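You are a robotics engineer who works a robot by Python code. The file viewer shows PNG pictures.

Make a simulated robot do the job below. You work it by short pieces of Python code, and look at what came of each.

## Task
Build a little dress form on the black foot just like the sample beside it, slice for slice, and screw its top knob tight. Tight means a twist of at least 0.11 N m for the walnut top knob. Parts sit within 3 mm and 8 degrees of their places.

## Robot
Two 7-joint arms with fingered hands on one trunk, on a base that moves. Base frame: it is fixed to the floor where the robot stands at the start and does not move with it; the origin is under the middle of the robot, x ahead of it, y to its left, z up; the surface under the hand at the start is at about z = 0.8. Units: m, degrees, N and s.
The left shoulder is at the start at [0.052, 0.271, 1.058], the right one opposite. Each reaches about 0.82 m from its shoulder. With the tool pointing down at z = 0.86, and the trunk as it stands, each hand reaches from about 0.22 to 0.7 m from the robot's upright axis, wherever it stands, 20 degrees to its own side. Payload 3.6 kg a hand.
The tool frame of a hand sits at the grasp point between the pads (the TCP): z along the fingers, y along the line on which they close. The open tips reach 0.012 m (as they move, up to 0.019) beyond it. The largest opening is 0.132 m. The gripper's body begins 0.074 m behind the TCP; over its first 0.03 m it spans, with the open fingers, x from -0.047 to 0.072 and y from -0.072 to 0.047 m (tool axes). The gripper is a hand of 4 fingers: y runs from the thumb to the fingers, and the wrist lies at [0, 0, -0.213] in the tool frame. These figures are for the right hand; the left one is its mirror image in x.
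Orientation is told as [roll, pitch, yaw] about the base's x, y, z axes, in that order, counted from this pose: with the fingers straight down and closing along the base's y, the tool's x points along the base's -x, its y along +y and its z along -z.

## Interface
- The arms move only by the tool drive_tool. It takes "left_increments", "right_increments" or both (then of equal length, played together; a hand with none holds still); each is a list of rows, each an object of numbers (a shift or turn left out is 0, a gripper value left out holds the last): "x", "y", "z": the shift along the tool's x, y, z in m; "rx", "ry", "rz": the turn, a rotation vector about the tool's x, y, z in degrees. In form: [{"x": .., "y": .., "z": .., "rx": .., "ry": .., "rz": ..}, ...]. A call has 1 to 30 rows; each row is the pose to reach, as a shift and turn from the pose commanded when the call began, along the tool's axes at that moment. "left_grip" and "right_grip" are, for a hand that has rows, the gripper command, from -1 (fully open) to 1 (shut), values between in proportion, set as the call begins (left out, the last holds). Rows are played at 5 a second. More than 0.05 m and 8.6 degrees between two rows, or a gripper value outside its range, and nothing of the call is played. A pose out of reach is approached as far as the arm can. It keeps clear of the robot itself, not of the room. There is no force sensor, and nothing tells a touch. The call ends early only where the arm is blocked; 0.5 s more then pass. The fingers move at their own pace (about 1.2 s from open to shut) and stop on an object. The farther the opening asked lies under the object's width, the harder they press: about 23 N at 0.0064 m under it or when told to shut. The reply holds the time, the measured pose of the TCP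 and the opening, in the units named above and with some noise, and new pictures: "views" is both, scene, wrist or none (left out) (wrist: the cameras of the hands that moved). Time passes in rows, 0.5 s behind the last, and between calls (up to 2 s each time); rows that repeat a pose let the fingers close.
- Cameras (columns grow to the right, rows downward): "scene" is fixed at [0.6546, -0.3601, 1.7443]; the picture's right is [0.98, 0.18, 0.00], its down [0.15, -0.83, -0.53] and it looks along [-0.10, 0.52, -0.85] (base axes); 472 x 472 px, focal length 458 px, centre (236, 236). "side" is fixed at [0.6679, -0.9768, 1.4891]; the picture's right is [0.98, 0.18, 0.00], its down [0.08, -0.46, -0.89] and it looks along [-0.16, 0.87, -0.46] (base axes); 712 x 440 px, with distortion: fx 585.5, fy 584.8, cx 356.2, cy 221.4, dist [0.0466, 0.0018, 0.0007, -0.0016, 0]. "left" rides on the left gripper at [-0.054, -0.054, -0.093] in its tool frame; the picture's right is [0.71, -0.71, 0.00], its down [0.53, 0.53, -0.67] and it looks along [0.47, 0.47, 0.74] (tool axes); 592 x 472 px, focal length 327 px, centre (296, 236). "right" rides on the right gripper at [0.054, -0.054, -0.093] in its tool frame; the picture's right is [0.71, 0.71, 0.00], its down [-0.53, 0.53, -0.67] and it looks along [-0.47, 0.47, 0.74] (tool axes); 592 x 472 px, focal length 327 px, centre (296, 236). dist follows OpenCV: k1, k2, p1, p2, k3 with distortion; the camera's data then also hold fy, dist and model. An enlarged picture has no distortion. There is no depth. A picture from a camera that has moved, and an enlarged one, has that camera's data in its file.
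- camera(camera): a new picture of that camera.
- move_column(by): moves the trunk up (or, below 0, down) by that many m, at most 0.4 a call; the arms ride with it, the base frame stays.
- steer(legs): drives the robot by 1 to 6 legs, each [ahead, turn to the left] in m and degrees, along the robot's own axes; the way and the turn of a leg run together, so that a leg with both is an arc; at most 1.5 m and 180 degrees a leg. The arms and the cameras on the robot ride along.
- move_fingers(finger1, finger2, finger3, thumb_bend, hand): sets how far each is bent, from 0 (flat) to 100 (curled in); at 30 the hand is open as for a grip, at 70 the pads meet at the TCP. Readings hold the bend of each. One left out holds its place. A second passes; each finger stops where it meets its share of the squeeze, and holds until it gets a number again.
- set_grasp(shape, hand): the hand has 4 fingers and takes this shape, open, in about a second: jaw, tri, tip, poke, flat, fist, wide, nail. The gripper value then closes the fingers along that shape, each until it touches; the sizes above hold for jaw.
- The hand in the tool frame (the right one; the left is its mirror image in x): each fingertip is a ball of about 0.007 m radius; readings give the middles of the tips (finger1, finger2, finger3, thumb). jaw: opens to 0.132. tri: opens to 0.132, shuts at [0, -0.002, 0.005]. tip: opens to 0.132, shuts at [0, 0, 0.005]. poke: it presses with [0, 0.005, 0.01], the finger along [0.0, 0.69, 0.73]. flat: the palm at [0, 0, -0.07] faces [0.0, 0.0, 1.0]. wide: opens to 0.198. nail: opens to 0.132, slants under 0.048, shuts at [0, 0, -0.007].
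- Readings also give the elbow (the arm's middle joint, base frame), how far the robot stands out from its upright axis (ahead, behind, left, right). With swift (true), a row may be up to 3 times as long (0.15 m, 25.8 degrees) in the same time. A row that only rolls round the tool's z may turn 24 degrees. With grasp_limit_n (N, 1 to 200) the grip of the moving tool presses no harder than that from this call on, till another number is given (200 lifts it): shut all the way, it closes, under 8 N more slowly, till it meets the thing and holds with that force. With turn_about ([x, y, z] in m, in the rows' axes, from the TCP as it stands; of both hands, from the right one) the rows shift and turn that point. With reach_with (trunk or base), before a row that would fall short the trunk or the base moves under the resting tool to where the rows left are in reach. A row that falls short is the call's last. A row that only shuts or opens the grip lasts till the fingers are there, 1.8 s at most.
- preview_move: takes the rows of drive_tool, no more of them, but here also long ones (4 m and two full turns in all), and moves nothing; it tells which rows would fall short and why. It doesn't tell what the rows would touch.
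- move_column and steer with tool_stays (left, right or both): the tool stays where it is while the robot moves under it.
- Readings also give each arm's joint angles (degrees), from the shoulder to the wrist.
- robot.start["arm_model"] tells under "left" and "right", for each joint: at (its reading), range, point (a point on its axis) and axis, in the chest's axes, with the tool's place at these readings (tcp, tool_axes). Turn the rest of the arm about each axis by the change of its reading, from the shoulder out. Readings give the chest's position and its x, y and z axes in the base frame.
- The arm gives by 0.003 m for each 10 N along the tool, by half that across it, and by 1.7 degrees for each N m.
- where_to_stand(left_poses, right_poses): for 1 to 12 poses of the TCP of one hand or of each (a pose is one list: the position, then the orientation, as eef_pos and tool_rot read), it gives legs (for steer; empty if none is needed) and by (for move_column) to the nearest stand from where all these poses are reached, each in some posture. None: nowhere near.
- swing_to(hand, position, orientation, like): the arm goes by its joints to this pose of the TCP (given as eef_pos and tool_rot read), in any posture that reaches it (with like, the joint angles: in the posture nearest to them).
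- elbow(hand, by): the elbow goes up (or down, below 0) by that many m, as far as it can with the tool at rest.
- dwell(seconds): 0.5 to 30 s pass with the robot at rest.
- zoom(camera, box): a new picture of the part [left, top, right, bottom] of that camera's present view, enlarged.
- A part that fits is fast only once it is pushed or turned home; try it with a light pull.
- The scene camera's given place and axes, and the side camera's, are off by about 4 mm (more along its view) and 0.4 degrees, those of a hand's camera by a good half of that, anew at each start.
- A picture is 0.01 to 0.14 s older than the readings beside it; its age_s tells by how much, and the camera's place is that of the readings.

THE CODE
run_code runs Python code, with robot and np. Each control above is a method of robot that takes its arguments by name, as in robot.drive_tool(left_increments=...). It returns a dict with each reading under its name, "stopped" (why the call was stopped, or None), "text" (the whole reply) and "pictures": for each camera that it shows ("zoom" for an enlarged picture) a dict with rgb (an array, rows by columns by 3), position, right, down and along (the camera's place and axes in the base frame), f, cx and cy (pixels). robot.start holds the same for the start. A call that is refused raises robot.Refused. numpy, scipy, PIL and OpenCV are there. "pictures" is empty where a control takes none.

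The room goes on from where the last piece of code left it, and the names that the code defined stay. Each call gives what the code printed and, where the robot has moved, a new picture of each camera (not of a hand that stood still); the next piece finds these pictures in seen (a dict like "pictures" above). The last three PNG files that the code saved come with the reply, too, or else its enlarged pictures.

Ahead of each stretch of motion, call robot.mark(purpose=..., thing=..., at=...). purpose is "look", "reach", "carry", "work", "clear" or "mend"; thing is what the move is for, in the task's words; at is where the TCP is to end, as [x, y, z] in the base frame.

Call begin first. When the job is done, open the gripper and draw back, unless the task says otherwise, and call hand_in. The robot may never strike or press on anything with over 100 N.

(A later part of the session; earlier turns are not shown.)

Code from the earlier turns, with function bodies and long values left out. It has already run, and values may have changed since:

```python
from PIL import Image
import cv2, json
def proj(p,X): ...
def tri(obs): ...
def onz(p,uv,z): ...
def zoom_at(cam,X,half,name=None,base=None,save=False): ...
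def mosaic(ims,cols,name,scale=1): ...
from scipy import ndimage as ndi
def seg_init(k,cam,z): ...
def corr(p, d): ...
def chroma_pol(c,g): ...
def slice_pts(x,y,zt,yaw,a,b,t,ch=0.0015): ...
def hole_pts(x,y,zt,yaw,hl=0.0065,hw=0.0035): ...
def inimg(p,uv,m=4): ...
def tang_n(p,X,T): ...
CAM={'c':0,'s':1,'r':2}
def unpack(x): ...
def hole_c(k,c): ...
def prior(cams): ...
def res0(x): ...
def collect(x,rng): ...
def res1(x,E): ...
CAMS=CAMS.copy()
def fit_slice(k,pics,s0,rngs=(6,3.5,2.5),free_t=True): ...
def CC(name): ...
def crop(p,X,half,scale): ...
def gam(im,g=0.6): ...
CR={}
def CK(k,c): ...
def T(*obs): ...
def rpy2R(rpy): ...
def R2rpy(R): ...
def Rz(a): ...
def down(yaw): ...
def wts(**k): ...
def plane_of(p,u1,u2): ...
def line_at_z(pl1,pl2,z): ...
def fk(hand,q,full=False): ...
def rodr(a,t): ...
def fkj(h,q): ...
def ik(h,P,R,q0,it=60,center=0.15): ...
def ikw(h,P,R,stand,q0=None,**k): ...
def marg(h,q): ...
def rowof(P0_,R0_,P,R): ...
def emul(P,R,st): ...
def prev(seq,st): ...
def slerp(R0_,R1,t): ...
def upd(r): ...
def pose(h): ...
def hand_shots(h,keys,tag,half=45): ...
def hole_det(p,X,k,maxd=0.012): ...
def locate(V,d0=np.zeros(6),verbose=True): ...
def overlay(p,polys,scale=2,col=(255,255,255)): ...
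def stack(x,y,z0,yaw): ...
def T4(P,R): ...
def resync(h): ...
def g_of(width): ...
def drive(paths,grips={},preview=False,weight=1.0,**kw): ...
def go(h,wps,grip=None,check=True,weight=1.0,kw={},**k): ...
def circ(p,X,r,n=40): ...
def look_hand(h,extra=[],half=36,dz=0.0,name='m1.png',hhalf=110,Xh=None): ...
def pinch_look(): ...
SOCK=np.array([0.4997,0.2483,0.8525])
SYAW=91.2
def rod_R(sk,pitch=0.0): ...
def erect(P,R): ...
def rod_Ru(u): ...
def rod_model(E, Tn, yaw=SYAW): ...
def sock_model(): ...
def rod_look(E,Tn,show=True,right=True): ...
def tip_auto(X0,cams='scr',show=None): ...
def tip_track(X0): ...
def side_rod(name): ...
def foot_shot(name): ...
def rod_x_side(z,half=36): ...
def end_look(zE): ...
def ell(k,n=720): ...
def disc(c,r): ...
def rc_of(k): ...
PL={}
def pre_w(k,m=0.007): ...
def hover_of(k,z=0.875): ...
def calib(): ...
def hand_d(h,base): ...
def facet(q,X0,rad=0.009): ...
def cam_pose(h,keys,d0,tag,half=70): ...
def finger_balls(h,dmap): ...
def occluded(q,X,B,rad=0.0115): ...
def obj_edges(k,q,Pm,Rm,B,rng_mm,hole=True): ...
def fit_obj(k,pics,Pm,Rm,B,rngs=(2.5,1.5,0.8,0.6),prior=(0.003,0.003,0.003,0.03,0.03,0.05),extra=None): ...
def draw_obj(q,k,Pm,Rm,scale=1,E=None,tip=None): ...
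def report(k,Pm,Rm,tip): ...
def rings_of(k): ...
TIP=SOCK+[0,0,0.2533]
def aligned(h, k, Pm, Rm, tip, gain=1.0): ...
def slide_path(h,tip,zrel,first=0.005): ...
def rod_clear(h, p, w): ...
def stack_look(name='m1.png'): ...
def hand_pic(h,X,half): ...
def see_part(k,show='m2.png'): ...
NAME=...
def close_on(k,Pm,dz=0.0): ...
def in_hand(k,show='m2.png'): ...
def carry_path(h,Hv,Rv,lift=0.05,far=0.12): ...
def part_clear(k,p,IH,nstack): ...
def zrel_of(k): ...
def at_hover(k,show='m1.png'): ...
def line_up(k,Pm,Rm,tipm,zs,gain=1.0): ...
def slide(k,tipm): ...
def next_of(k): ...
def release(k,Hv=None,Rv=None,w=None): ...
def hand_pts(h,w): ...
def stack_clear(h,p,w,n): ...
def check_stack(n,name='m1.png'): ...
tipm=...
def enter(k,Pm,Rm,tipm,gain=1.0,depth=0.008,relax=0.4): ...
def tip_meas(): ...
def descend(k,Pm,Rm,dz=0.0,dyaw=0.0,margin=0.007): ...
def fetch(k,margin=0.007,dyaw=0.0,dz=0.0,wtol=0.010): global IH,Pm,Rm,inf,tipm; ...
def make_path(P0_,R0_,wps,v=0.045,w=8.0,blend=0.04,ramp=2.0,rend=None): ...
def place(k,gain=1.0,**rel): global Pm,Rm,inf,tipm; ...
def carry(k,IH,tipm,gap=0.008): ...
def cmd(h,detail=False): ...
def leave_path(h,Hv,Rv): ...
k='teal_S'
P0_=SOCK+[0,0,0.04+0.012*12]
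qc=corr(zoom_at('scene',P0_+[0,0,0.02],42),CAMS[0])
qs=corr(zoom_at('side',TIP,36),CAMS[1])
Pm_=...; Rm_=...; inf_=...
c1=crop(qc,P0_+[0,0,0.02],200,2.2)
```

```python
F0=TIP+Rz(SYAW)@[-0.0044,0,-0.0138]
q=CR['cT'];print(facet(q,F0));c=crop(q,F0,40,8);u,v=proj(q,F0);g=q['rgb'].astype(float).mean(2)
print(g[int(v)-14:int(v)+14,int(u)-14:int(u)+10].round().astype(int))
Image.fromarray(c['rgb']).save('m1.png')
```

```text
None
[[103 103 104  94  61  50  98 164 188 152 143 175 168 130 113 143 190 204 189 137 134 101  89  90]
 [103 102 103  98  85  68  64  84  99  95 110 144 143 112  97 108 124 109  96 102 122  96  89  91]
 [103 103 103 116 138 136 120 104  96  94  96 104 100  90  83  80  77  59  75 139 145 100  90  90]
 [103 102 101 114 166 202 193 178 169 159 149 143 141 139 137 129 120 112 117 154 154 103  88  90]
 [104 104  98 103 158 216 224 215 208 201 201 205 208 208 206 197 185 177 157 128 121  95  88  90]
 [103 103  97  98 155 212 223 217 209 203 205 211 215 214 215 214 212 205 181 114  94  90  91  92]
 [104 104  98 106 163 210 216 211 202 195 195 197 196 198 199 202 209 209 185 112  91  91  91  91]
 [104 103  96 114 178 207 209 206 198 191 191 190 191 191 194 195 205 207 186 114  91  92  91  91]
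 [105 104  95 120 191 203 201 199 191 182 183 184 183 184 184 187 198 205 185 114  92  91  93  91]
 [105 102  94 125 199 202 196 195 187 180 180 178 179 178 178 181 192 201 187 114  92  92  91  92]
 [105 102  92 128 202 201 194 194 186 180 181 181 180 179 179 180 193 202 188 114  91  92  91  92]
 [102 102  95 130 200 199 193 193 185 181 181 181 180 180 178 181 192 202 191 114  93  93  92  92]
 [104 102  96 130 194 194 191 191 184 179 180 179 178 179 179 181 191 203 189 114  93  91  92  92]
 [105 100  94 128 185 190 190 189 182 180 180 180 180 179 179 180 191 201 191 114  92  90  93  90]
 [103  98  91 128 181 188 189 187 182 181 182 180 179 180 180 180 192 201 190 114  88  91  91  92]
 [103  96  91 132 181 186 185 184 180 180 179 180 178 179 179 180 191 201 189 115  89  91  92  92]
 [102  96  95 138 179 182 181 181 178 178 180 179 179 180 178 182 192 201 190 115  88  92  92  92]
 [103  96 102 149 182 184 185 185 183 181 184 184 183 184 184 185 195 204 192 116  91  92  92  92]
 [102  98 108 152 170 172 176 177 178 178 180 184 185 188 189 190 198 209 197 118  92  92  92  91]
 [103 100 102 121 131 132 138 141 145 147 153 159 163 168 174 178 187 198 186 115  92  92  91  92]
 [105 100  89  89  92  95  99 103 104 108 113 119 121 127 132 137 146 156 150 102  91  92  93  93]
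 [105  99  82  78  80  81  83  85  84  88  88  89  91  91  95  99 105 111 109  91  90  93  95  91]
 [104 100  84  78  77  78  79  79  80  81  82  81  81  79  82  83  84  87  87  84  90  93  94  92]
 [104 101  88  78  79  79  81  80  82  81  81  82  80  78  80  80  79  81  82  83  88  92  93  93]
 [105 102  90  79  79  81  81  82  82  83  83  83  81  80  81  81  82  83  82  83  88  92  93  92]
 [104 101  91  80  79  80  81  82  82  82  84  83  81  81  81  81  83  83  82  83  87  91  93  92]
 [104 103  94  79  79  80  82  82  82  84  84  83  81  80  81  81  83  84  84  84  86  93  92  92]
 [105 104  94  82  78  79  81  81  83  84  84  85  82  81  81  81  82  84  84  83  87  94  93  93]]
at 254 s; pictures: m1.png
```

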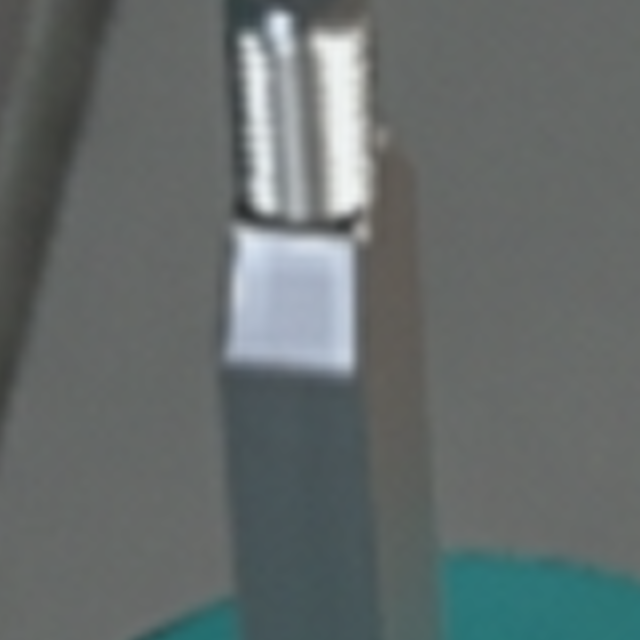

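```python
def facet(q,X0,rad=0.009):
    u,v=proj(q,X0);s=q['f']/np.linalg.norm(X0-q['position']);I=q['rgb'].astype(float).min(-1)
    yy,xx=np.mgrid[:I.shape[0],:I.shape[1]];near=np.hypot(xx-u,yy-v)<rad*s;res=None
    for f in (0.85,0.78,0.70):
        m=ndi.binary_opening((I>f*np.percentile(I[near],97))&near,np.ones((7,7)))
        lab,n=ndi.label(m)
        if n==0: continue
        cnt=np.bincount(lab.ravel())[1:];l=cnt.argmax()+1;vv,uu=np.nonzero(lab==l)
        res=np.array([uu.mean()+.5,vv.mean()+.5]),cnt.max()/s**2*1e6
        if 20.5<res[1]<33: return res
    return res
tipm=tip_meas();TREF=(tipm.copy(),dict(CR['cT']),dict(CR['sT']))
k='pink_S';fetch(k)
```

```text
tip off [-1.3   1.01  0.  ] tri [-1.14  0.87  0.09] [0.1, 0.1] [('s', 26), ('c', 23)]
pink_S seen-map [ 0.8  0.3 -1.8] yaw diff -0.0 {'n': [105], 'inl': 1.0, 'sd': array([0.12, 0.09, 0.27])} True
tip off [-1.31  0.99  0.  ] tri [-1.18  0.83  0.12] [0.0, 0.0] [('s', 25), ('c', 23)]
right 6 rows -> [0.6589 0.1683 0.8222] err mm [1.  0.3 1.5] deg [ 0.1 -0.1 -0.3] w 0.0763 bend [47.0, 47.0, 47.0, 47.0]
pink_S seen-map [ 0.  -0.5 -0.6] yaw diff 0.2 {'n': [122], 'inl': 0.99, 'sd': array([0.11, 0.09, 0.18])} True
tcp-top [1.5 1.2 1.6]
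right 3 rows -> [0.6587 0.1682 0.8216] err mm [1.7 1.1 0.7] deg [ 0.2 -0.2 -0.1] w 0.0593 bend [52.0, 52.0, 49.0, 53.0]
pink_S in hand: off [ 1.1 -0.9 -0.3] rot [-0.2  0.7  0.7] {'n': [99], 'inl': 0.99, 'sd': array([0.17, 0.19, 0.24])}
width 0.0593 0.062
tip off [-1.26  1.07  0.  ] tri [-1.16  0.78  0.26] [0.0, 0.0] [('s', 24), ('c', 23)]
part clearance 22 hand 35 stack 36
preview 15 rows: every row is in reach
right 15 rows -> [0.4958 0.2527 1.1274] err mm [-1.   1.4 -1.9] deg [0.  0.1 0.5] w 0.0561 bend [53.0, 53.0, 51.0, 54.0]
pink_S in hand: off [ 1.4 -1.4 -0.4] rot [0.5 0.8 0.2] {'n': [95], 'inl': 0.99, 'sd': array([0.19, 0.11, 0.26])}
fixed cams: shift [-0.8  0.3  0.4] rot [-0.6 -0.1  0. ] {'n': [75, 47], 'inl': 0.95, 'sd': array([0.1 , 0.22, 0.13])}
pink_S bottom-tip mm [-1.35  1.49  6.28] yaw 91.0 tilt [0.8 0.1]
at 260 s; pictures: scene, right, side, m2.png, m1.png
```

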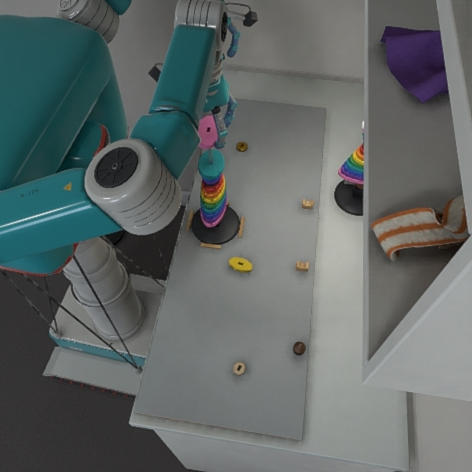

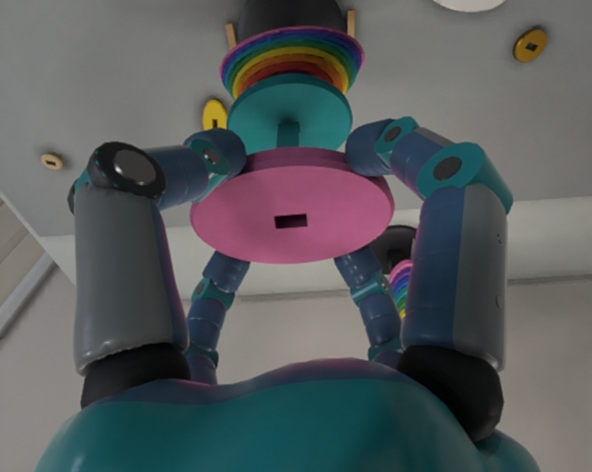

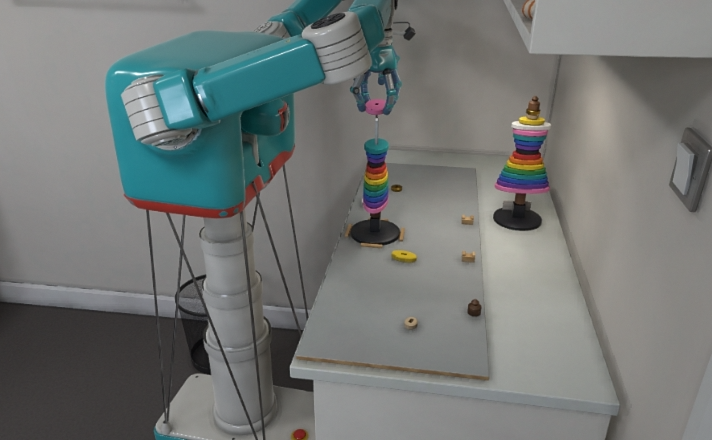

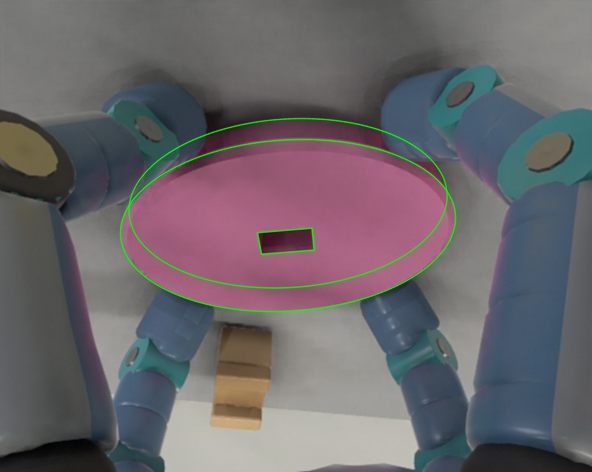

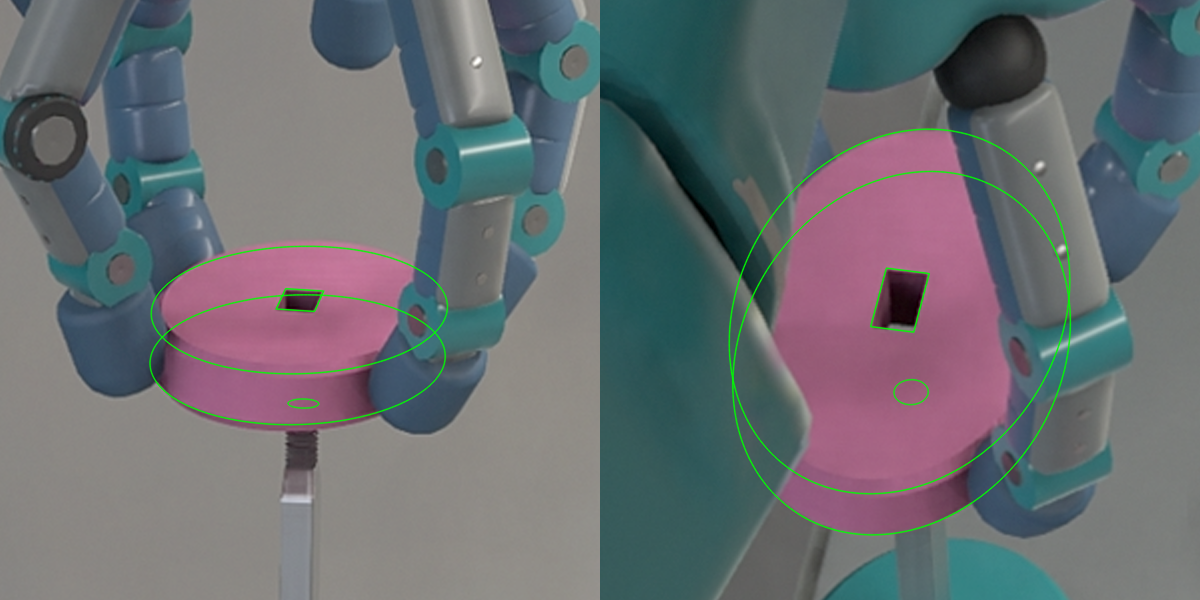

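```python
place(k,Hv=np.array([0.600,0.050,0.895]),Rv=down(PL['yellow_S']['yaw']),w=pre_w('yellow_S'))
```

```text
enter shift [ 1.  -0.9 -6.3]
right 6 rows -> [0.4957 0.2503 1.1129] err mm [-1.8 -0.1 -1.1] deg [0.3 0.2 0.3] w 0.0561 bend [53.0, 53.0, 51.0, 54.0]
pink_S in hand: off [ 1.7 -1.3 -0.2] rot [0.6 0.6 0.4] {'n': [95], 'inl': 1.0, 'sd': array([0.19, 0.15, 0.26])}
fixed cams: shift [0.5 0.6 1.1] rot [-0.7 -0.1 -0. ] {'n': [76, 47], 'inl': 0.99, 'sd': array([0.1 , 0.22, 0.13])}
pink_S bottom-tip mm [ 0.34 -0.53 -7.3 ] yaw 91.3 tilt [-0.1  0. ]
right 7 rows -> [0.4981 0.2482 1.0556] err mm [-0.4 -1.2  0.8] deg [0.2 0.2 0.3] w 0.0561 bend [53.0, 53.0, 51.0, 54.0]
pink_S in hand: off [-0.3 -1.6 -1. ] rot [ 0.2 -8.4  0.3] {'n': [83], 'inl': 0.87, 'sd': array([0.26, 0.15, 0.41])}
slide ok True 0.8 1.0
rod clearance 22 stack 63
preview 19 rows: every row is in reach
right 19 rows -> [0.6003 0.05   0.8941] err mm [ 0.3  0.  -0.9] deg [-0.1  0.1 -0.2] w 0.0771 bend [47.0, 46.0, 46.0, 46.0]
tip off [-0.19 -0.45  0.  ] tri [-0.22 -0.35 -0.09] [0.0, 0.0] [('s', 23), ('c', 23)]
top of stack pink_S off [ 0.5 -1.  -1.6] yaw -0.2 tilt [ 0.5 -0.2] inl 0.96
at 269 s; pictures: scene, right, side, m2.png, m1.png
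```

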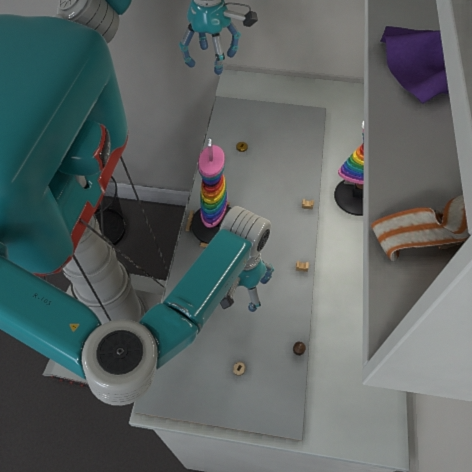

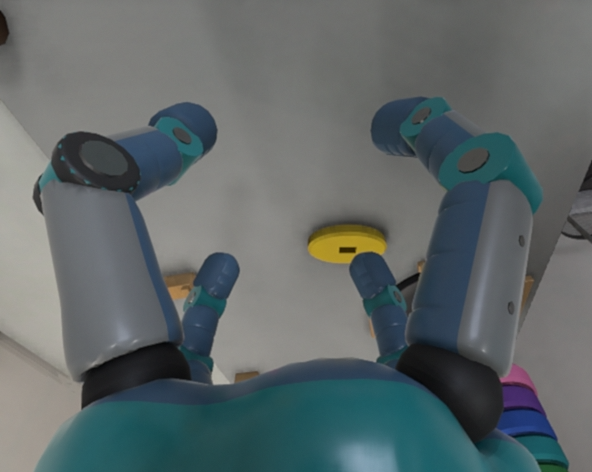

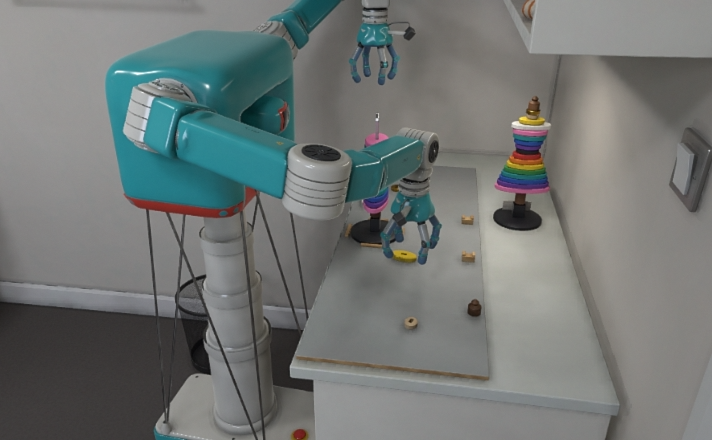

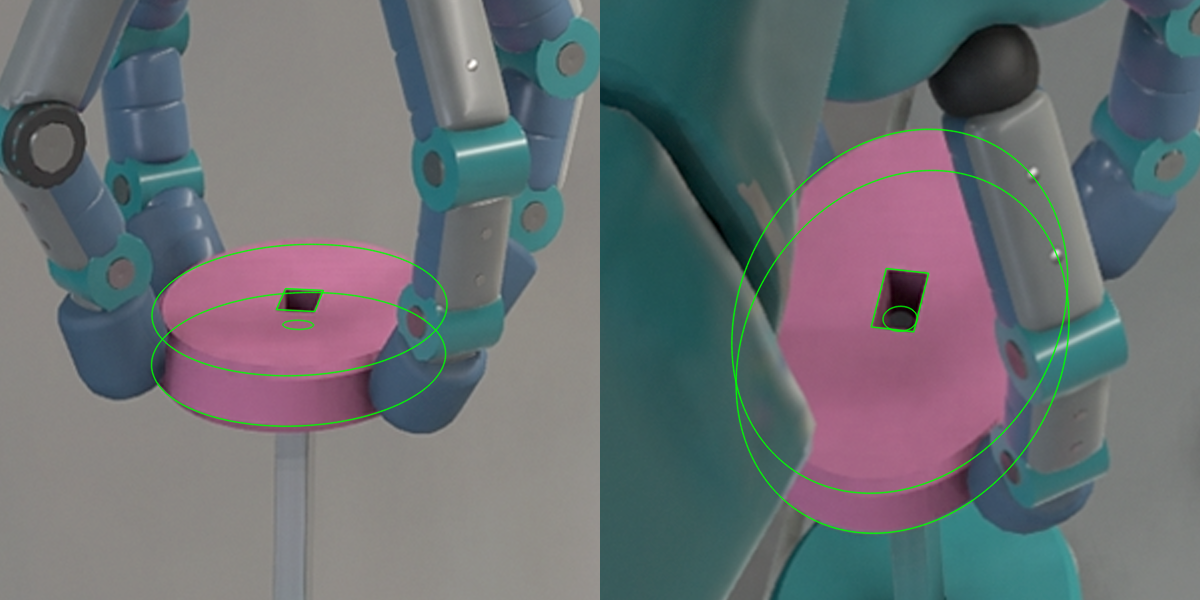

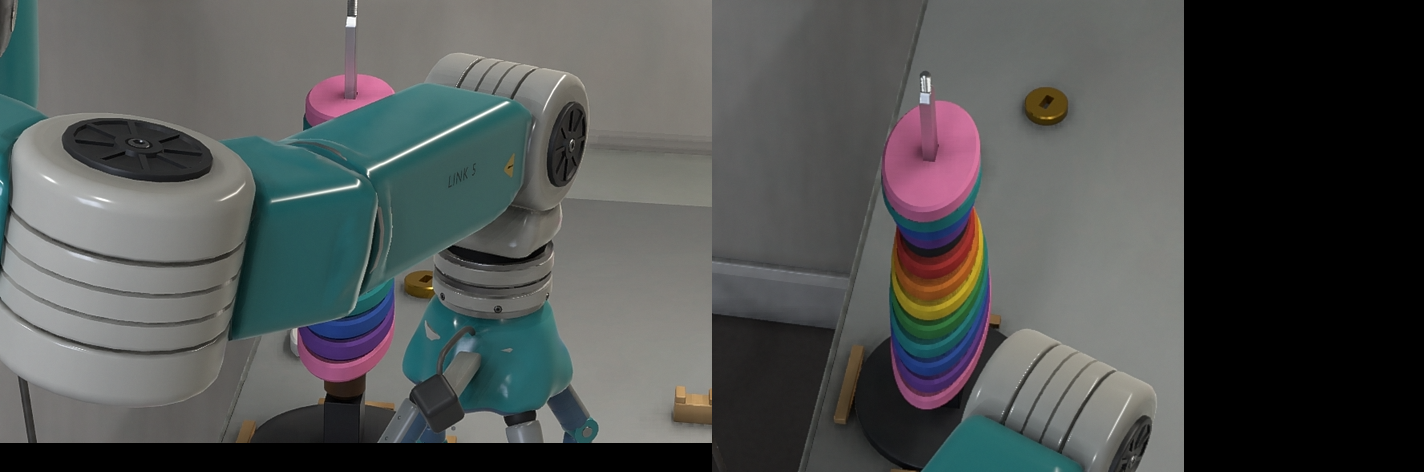

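```python
k='white';Hv,Rv=hover_of(k,0.875)
robot.mark(purpose='reach',thing=NAME[k],at=[float(Hv[0]),float(Hv[1]),0.822])
P,R=cmd('left');p=make_path(P,R,[(Hv+[0,0.004,0.08],Rv),(Hv,Rv)],blend=0.03)
print('stack',stack_clear('left',p,pre_w(k),13),rod_clear('left',p,pre_w(k)))
go('left',[(Hv+[0,0.004,0.08],Rv),(Hv,Rv)],blend=0.03)
Pm,Rm,inf=see_part(k)
```

```text
stack 52 113
preview 10 rows: every row is in reach
left 10 rows -> [0.464  0.4265 0.8759] err mm [1.5 1.8 0.9] deg [ 0.3 -0.2  0.1] w 0.0703 bend [49.0, 49.0, 49.0, 49.0]
white seen-map [-3.6  3.6 -1.5] yaw diff 0.1 {'n': [89], 'inl': 1.0, 'sd': array([0.2 , 0.12, 0.37])} True
at 271 s; pictures: scene, left, side, m2.png
```

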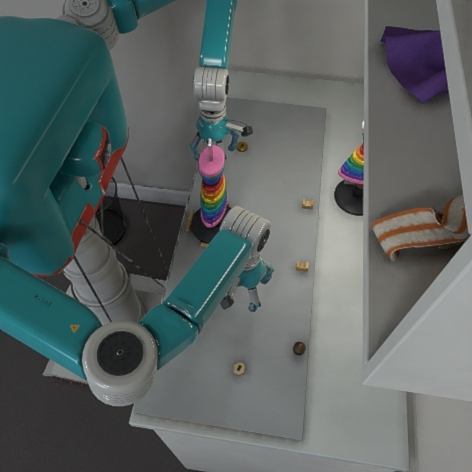

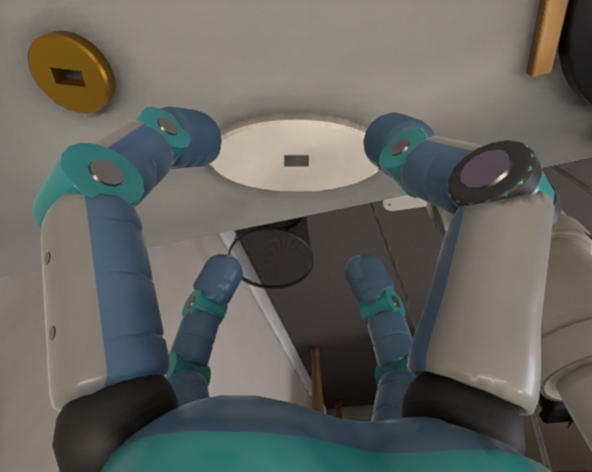

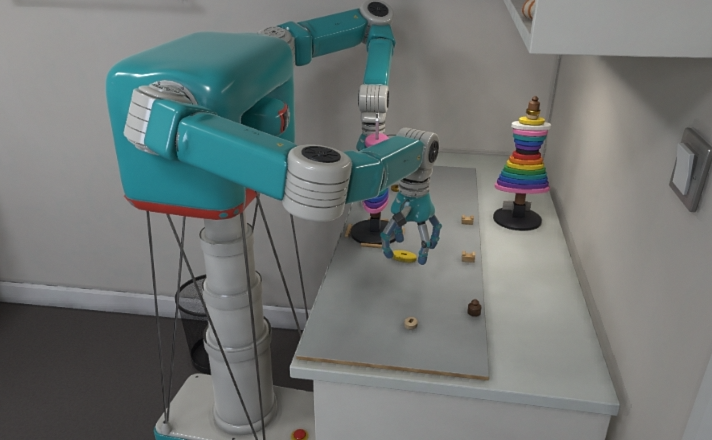

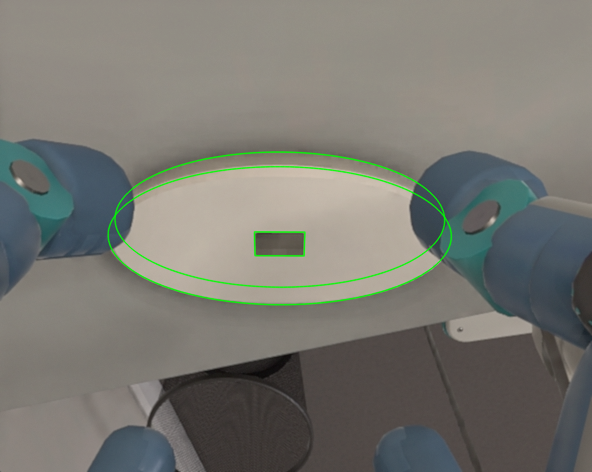

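```python
tip_meas0=tip_meas
def tip_meas(): return tipm if FREEZE else tip_meas0()
FREEZE=True
try: fetch(k,wtol=0.013)
finally: FREEZE=False
```

```text
white seen-map [-3.6  3.6 -1.5] yaw diff 0.0 {'n': [90], 'inl': 1.0, 'sd': array([0.19, 0.13, 0.37])} True
left 6 rows -> [0.4573 0.4276 0.8222] err mm [-0.2  0.5  1.6] deg [ 0.3 -0.2  0.1] w 0.0678 bend [50.0, 50.0, 49.0, 49.0]
white seen-map [-3.3  3.6 -0.2] yaw diff -0.0 {'n': [104], 'inl': 0.97, 'sd': array([0.13, 0.09, 0.18])} True
tcp-top [-0.7  0.1  1.4]
left 1 rows -> [0.4587 0.4266 0.8216] err mm [ 1.3 -0.6  0.6] deg [ 0.2 -0.2  0.1] w 0.0491 bend [54.0, 54.0, 53.0, 56.0]
white in hand: off [-3.4  1.5 -0.2] rot [-0.  -0.4 -3.1] {'n': [85], 'inl': 1.0, 'sd': array([0.24, 0.15, 0.3 ])}
width 0.0491 0.0534
part clearance 24 hand 52 stack 36
preview 15 rows: every row is in reach
left 15 rows -> [0.5009 0.2455 1.1299] err mm [ 0.4 -1.3 -1.3] deg [-0.1 -0.2 -0. ] w 0.0486 bend [56.0, 56.0, 55.0, 56.0]
white in hand: off [-3.4  0.7  0.3] rot [ 0.  -0.3 -1.9] {'n': [80], 'inl': 1.0, 'sd': array([0.28, 0.18, 0.36])}
fixed cams: shift [ 0.9 -0.1  2. ] rot [-0.  -0.  -0.4] {'n': [68, 74], 'inl': 0.99, 'sd': array([0.08, 0.21, 0.14])}
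white bottom-tip mm [ 1.74 -1.14  9.13] yaw 92.0 tilt [-0.4  0.1]
at 277 s; pictures: scene, left, side, m2.png, m1.png
```

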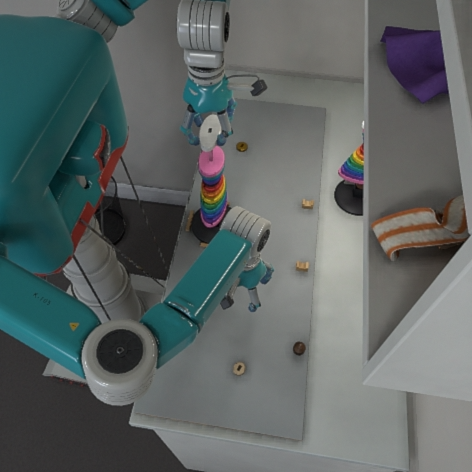

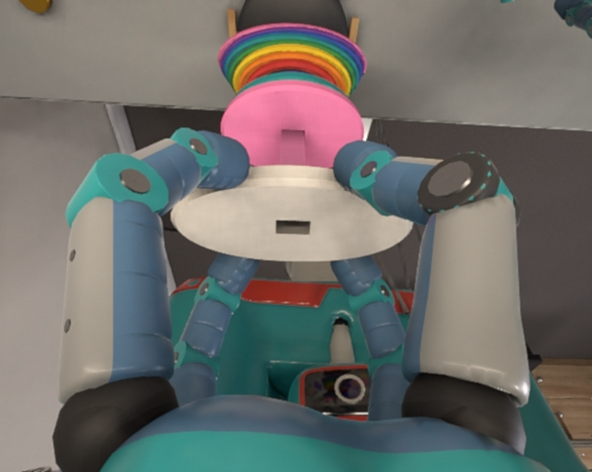

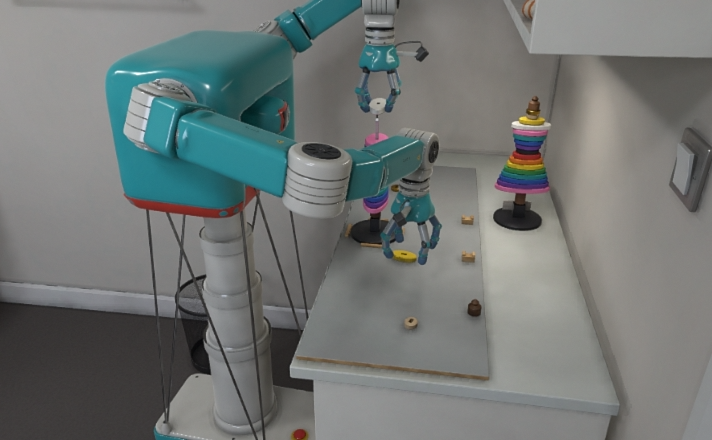

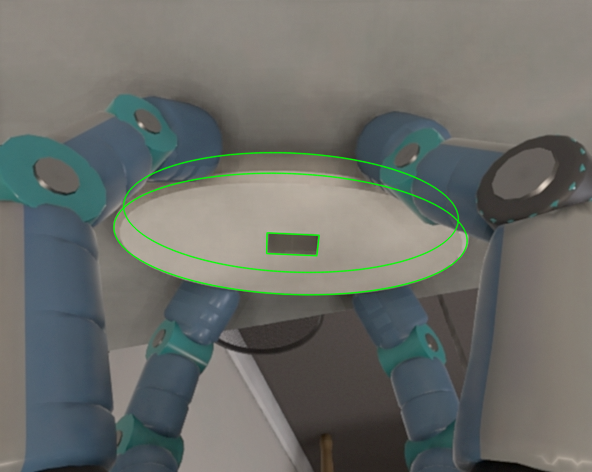

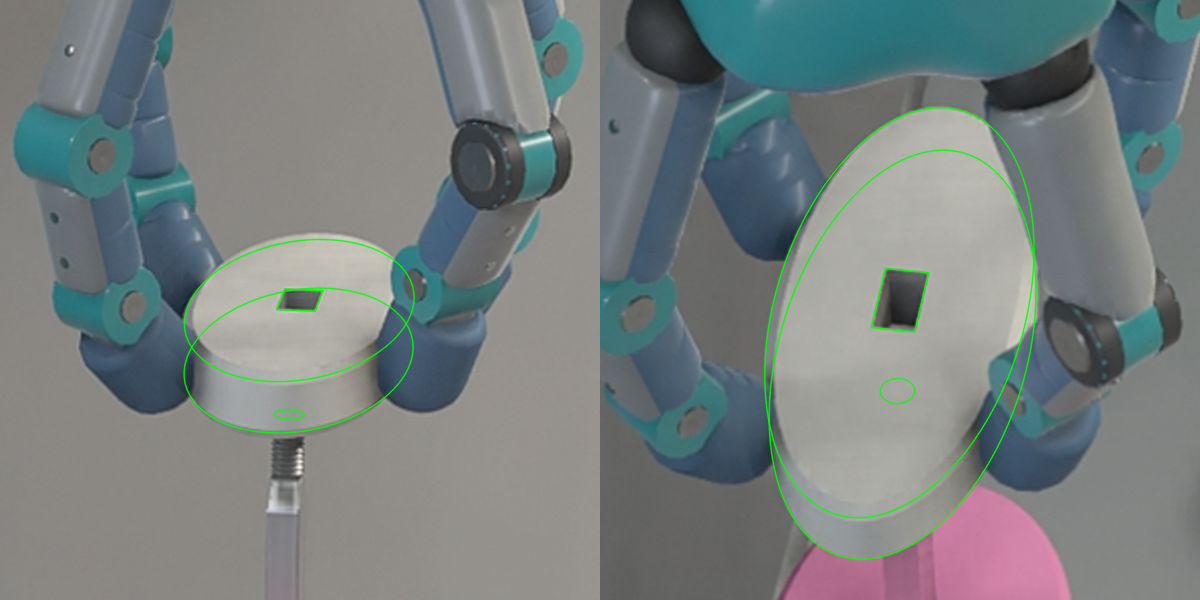

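```python
place(k,Hv=np.array([0.519,0.485,1.135]),Rv=down(PL['brass']['yaw']),w=pre_w('brass'))
```

```text
enter shift [-1.4  0.9 -9.1]
left 7 rows -> [0.5006 0.2467 1.1135] err mm [ 1.4 -0.1  0.1] deg [ 0.1 -0.2  0. ] w 0.0486 bend [56.0, 56.0, 55.0, 56.0]
white in hand: off [-3.8  0.6  0.7] rot [-0.1 -0.1 -1.9] {'n': [80], 'inl': 1.0, 'sd': array([0.29, 0.14, 0.36])}
fixed cams: shift [ 0.3 -1.9  2.8] rot [-0.7 -0.2 -0.2] {'n': [81, 82], 'inl': 0.97, 'sd': array([0.09, 0.25, 0.17])}
white bottom-tip mm [ 0.37 -1.94 -6.09] yaw 91.7 tilt [-0.1  0.6]
left 7 rows -> [0.5    0.2479 1.0668] err mm [0.5 0.7 0. ] deg [ 0.1 -0.2  0. ] w 0.0486 bend [56.0, 56.0, 55.0, 56.0]
white in hand: off [1.3 0.5 2.6] rot [-1.7  8.4 -0.2] {'n': [56], 'inl': 0.96, 'sd': array([0.77, 0.38, 0.83])}
slide ok True 0.0 -2.6
rod clearance 26 stack 71
preview 13 rows: every row is in reach
left 13 rows -> [0.5182 0.4857 1.1367] err mm [-0.8  0.7  1.7] deg [-0.2 -0.1  0.1] w 0.0687 bend [49.0, 49.0, 49.0, 49.0]
tip not seen, keeping [-0.19 -0.45  0.  ] [('s', 26)]
top of stack white off [ 0.   0.4 -1.5] yaw 0.5 tilt [0.5 0.1] inl 0.93
at 284 s; pictures: scene, left, side, m2.png, m1.png
```

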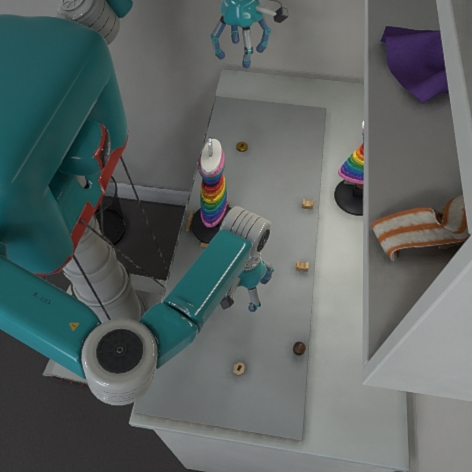

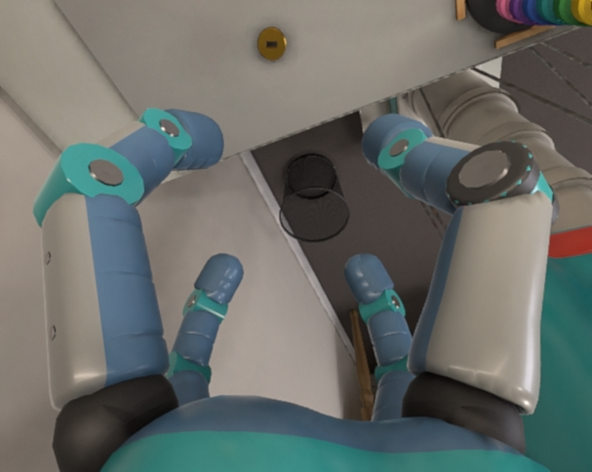

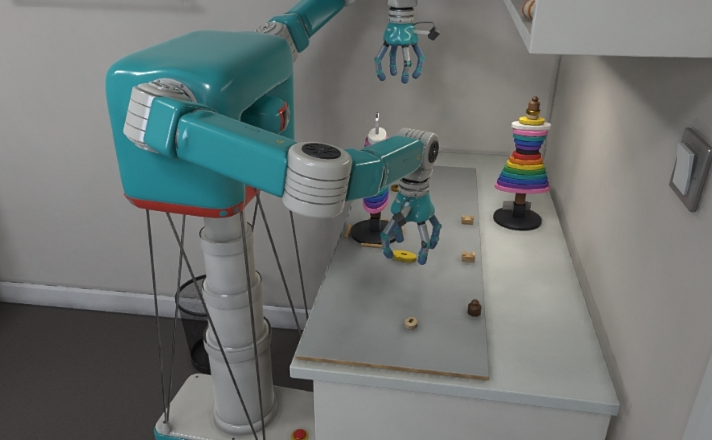

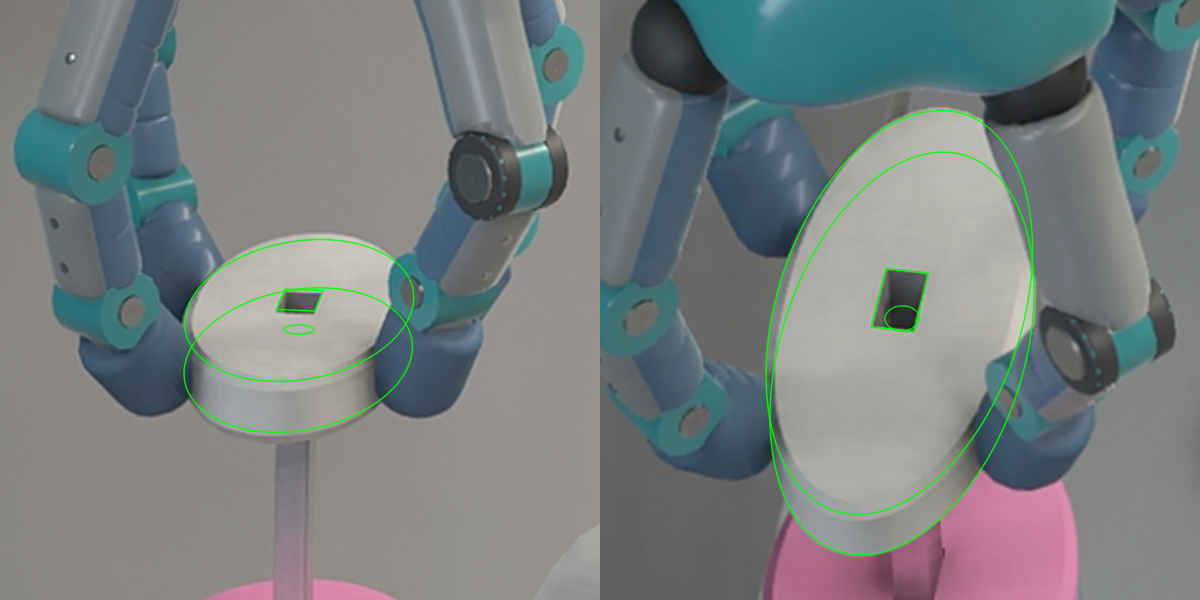

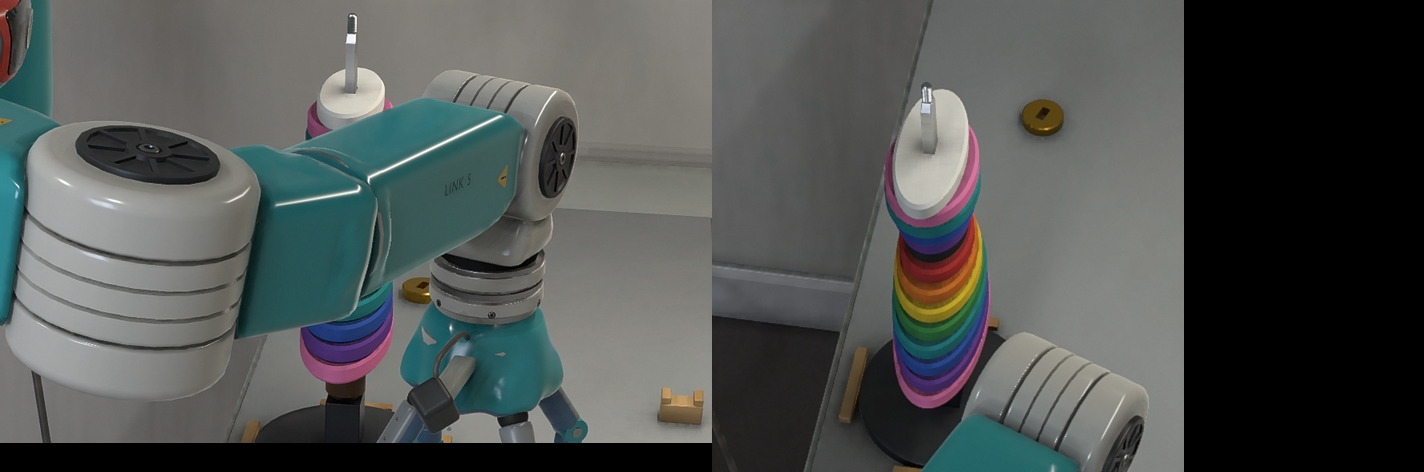

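```python
def draw_tip(q,t,sc=7,half=45):
    c=crop(q,t-[0,0,0.006],half,sc);Rr=Rz(SYAW)
    ring=lambda r,z:[t+[r*np.cos(a),r*np.sin(a),z] for a in np.linspace(0,2*np.pi,24)]
    fac=[t+Rr@v for v in([-0.003,-0.003,-0.0112],[-0.003,0.003,-0.0112],[-0.0058,0.003,-0.0164],[-0.0058,-0.003,-0.0164])]
    return overlay(c,[ring(0.002,0),ring(0.003,-0.001),fac],1,(0,255,0))
qc,qs=CR['cT'],CR['sT'];f=facet(qs,F0);print('side only',((onz(qs,f[0],F0[2])-F0)*1000).round(2))
mosaic([draw_tip(TREF[1],TREF[0],5),draw_tip(TREF[2],TREF[0],5),draw_tip(qc,tipm,5),draw_tip(qs,tipm,5)],4,'m1.png')
```

```text
side only [-0.35  0.54  0.  ]
at 284 s; pictures: m1.png
```

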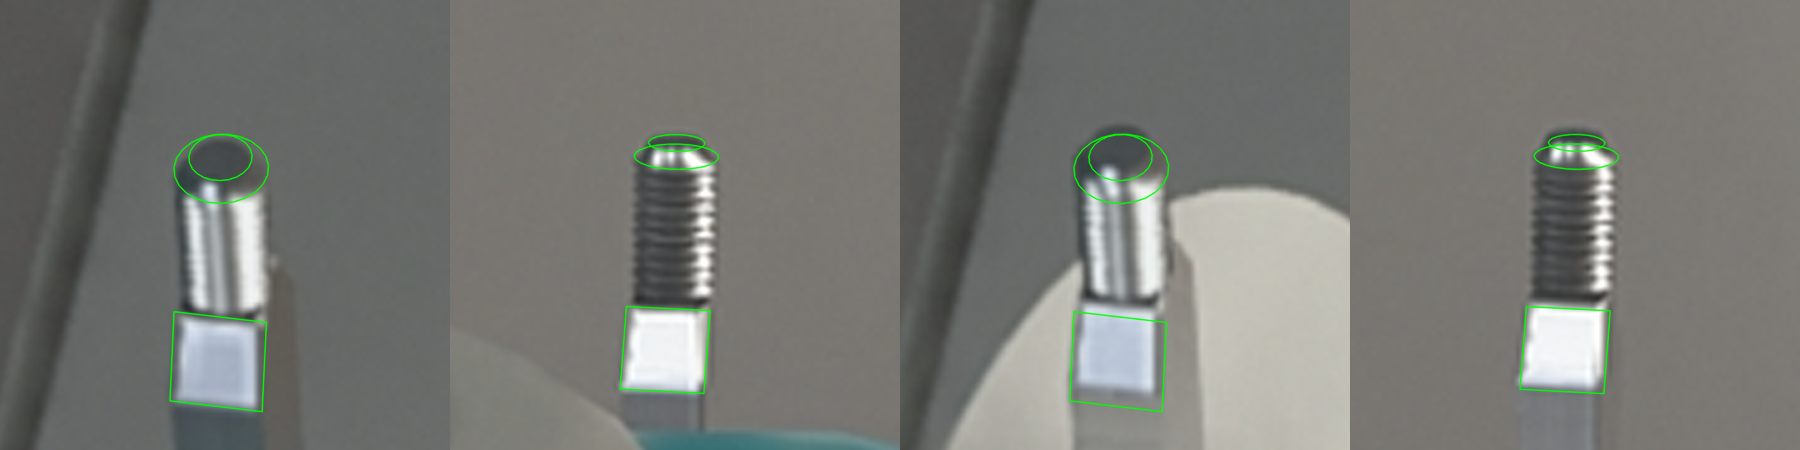

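```python
def stud_match(q,ref,t0,tref,sc=4,half=40,zlo=-0.009):
    a=crop(ref,tref-[0,0,0.004],half,sc);b=crop(q,t0-[0,0,0.004],half+14,sc)
    pts=np.array([tref+[0.0029*np.cos(x),0.0029*np.sin(x),z] for x in np.linspace(0,2*np.pi,24) for z in(-0.0008,zlo)])
    m=np.zeros(a['rgb'].shape[:2],np.uint8);cv2.fillConvexPoly(m,cv2.convexHull(proj(a,pts).round().astype(np.int32)),1)
    g=lambda p:p['rgb'].astype(np.float32).mean(2)
    r=cv2.matchTemplate(g(b),g(a),cv2.TM_CCOEFF_NORMED,mask=m.astype(np.float32));r[~np.isfinite(r)]=-1
    v,u=np.unravel_index(r.argmax(),r.shape)
    return b,proj(a,tref)+[u,v],float(r.max())
def tip_stud(show=None):
    obs=[];sc=[]
    for c,cam,ref in(('c','scene',TREF[1]),('s','side',TREF[2])):
        q=corr(zoom_at(cam,TIP,36 if c=='s' else 39),CAMS[CAM[c]]);CR[c+'T']=q
        b,uv,s=stud_match(q,ref,TIP,TREF[0]);obs.append((b,uv));sc.append(round(s,2))
    X,e=tri(obs);tc=onz(*obs[0],TIP[2]);ts=onz(*obs[1],TIP[2])
    print('stud: scene',((tc-TIP)*1000).round(2),'side',((ts-TIP)*1000).round(2),'tri',((X-TIP)*1000).round(2),e,sc)
    if show: mosaic([draw_tip(CR['cT'],tc,5),draw_tip(CR['sT'],tc,5)],2,show)
    return tc,ts,X,sc
tc,ts,X,sc=tip_stud('m1.png')
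```

```text
stud: scene [-0.49  0.79  0.  ] side [-0.48  0.8   0.  ] tri [-0.48  0.79  0.01] [0.0, 0.0] [0.99, 0.98]
at 284 s; pictures: m1.png
```

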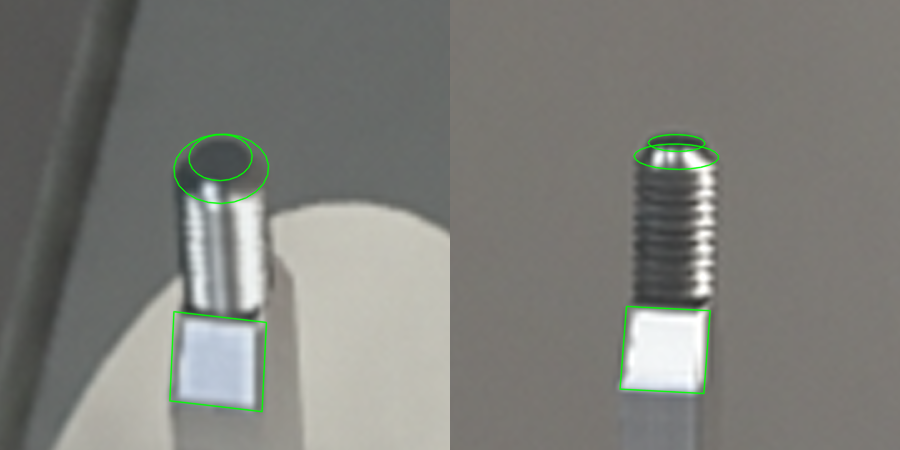

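```python
def tip_meas():
    if FREEZE: return tipm
    tc,ts,X,sc=tip_stud()
    t=tc if sc[0]>0.85 else ts if sc[1]>0.9 else None
    if t is None or np.abs(t-TIP).max()>0.005: print('tip kept');return tipm
    return t
tipm=tc
k='yellow_S';Hv,Rv=hover_of(k,0.872)
robot.mark(purpose='reach',thing=NAME[k],at=[float(Hv[0]),float(Hv[1]),0.822])
P,R=cmd('right');p=make_path(P,R,[(Hv,Rv)]);sc_=stack_clear('right',p+[(Hv-[0,0,0.05],Rv)],pre_w(k),14);print('stack',sc_)
assert sc_>10
go('right',[(Hv,Rv)],grip=g_of(pre_w(k,0.006)))
Pm,Rm,inf=see_part(k)
```

```text
stack 21
preview 5 rows: every row is in reach
right 5 rows -> [0.5779 0.1441 0.8711] err mm [-2.3 -1.2 -0.9] deg [-0.1  0.1 -0.2] w 0.0521 bend [54.0, 54.0, 54.0, 54.0]
yellow_S seen-map [-1.6 -0.8 -1.5] yaw diff 0.1 {'n': [87], 'inl': 0.99, 'sd': array([0.09, 0.17, 0.34])} True
at 285 s; pictures: scene, right, side, m2.png
```

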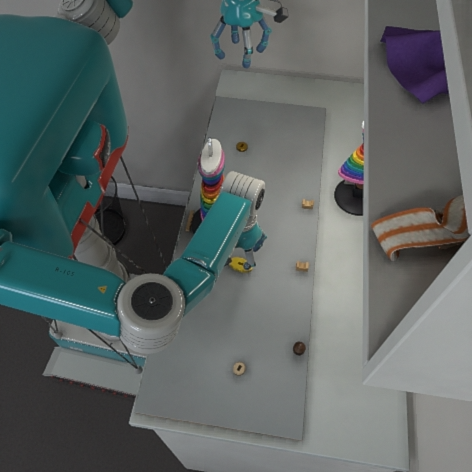

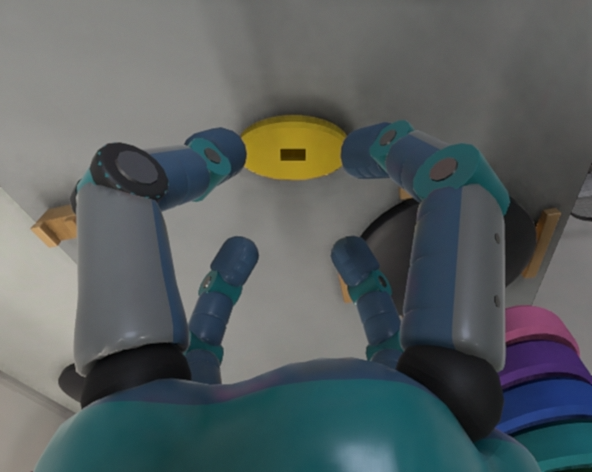

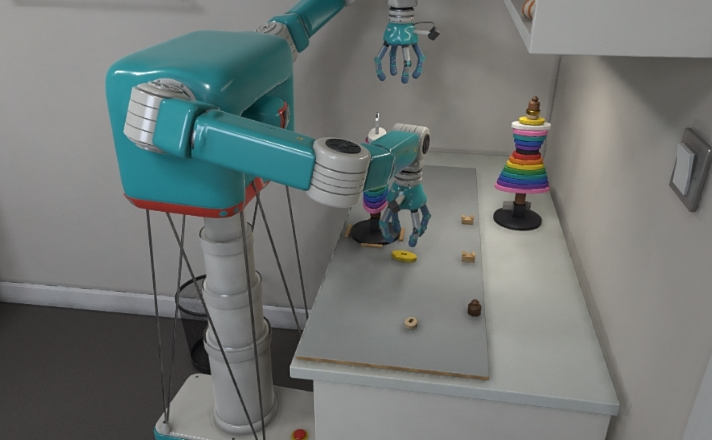

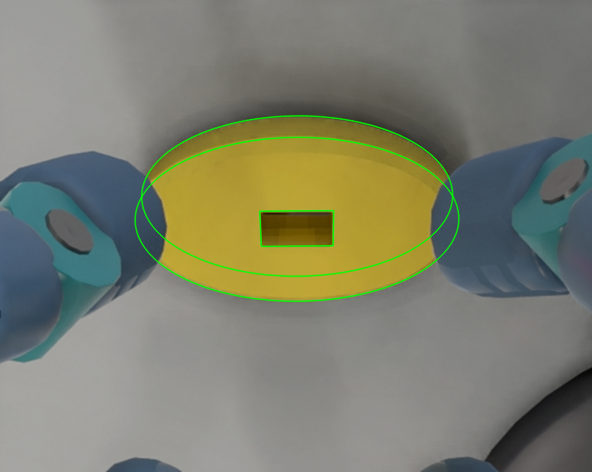

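```python
fetch(k,margin=0.006)
```

```text
yellow_S seen-map [-1.6 -0.8 -1.6] yaw diff 0.2 {'n': [87], 'inl': 0.99, 'sd': array([0.09, 0.17, 0.34])} True
stud: scene [-0.49  0.79  0.  ] side [-0.48  0.8   0.  ] tri [-0.48  0.79  0.01] [0.0, 0.0] [0.99, 0.98]
right 5 rows -> [0.5784 0.1428 0.822 ] err mm [-0.6 -1.   0.8] deg [-0.1  0.1 -0.2] w 0.0521 bend [54.0, 54.0, 54.0, 54.0]
yellow_S seen-map [-0.9 -0.5 -0.5] yaw diff 0.1 {'n': [122], 'inl': 1.0, 'sd': array([0.07, 0.15, 0.21])} True
tcp-top [-0.6 -1.1  1.3]
right 3 rows -> [0.58   0.1433 0.8204] err mm [ 0.6 -1.2 -1. ] deg [-0.1  0.  -0.2] w 0.0365 bend [59.0, 59.0, 60.0, 60.0]
yellow_S in hand: off [-1.8 -0.3  0.6] rot [0.2 0.1 1.7] {'n': [84], 'inl': 0.99, 'sd': array([0.12, 0.23, 0.31])}
width 0.0365 0.0406
stud: scene [-0.49  0.79  0.  ] side [-0.48  0.8   0.  ] tri [-0.48  0.79  0.01] [0.0, 0.0] [0.99, 0.98]
part clearance 22 hand 41 stack 17
preview 16 rows: every row is in reach
right 16 rows -> [0.4995 0.2481 1.1281] err mm [ 0.8  0.3 -0.1] deg [-0.1  0.3 -0. ] w 0.0364 bend [59.0, 59.0, 60.0, 60.0]
yellow_S in hand: off [ 0.8  1.8 -0.4] rot [ 0.7 -0.1  2.8] {'n': [85], 'inl': 0.84, 'sd': array([0.3 , 0.1 , 0.38])}
fixed cams: shift [-2.3  0.1 -0.7] rot [-1.  -0.  -1.7] {'n': [62, 50], 'inl': 0.95, 'sd': array([0.1 , 0.26, 0.14])}
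yellow_S bottom-tip mm [-0.14  0.49  6.46] yaw 90.6 tilt [0.  0.3]
at 292 s; pictures: scene, right, side, m2.png, m1.png
```

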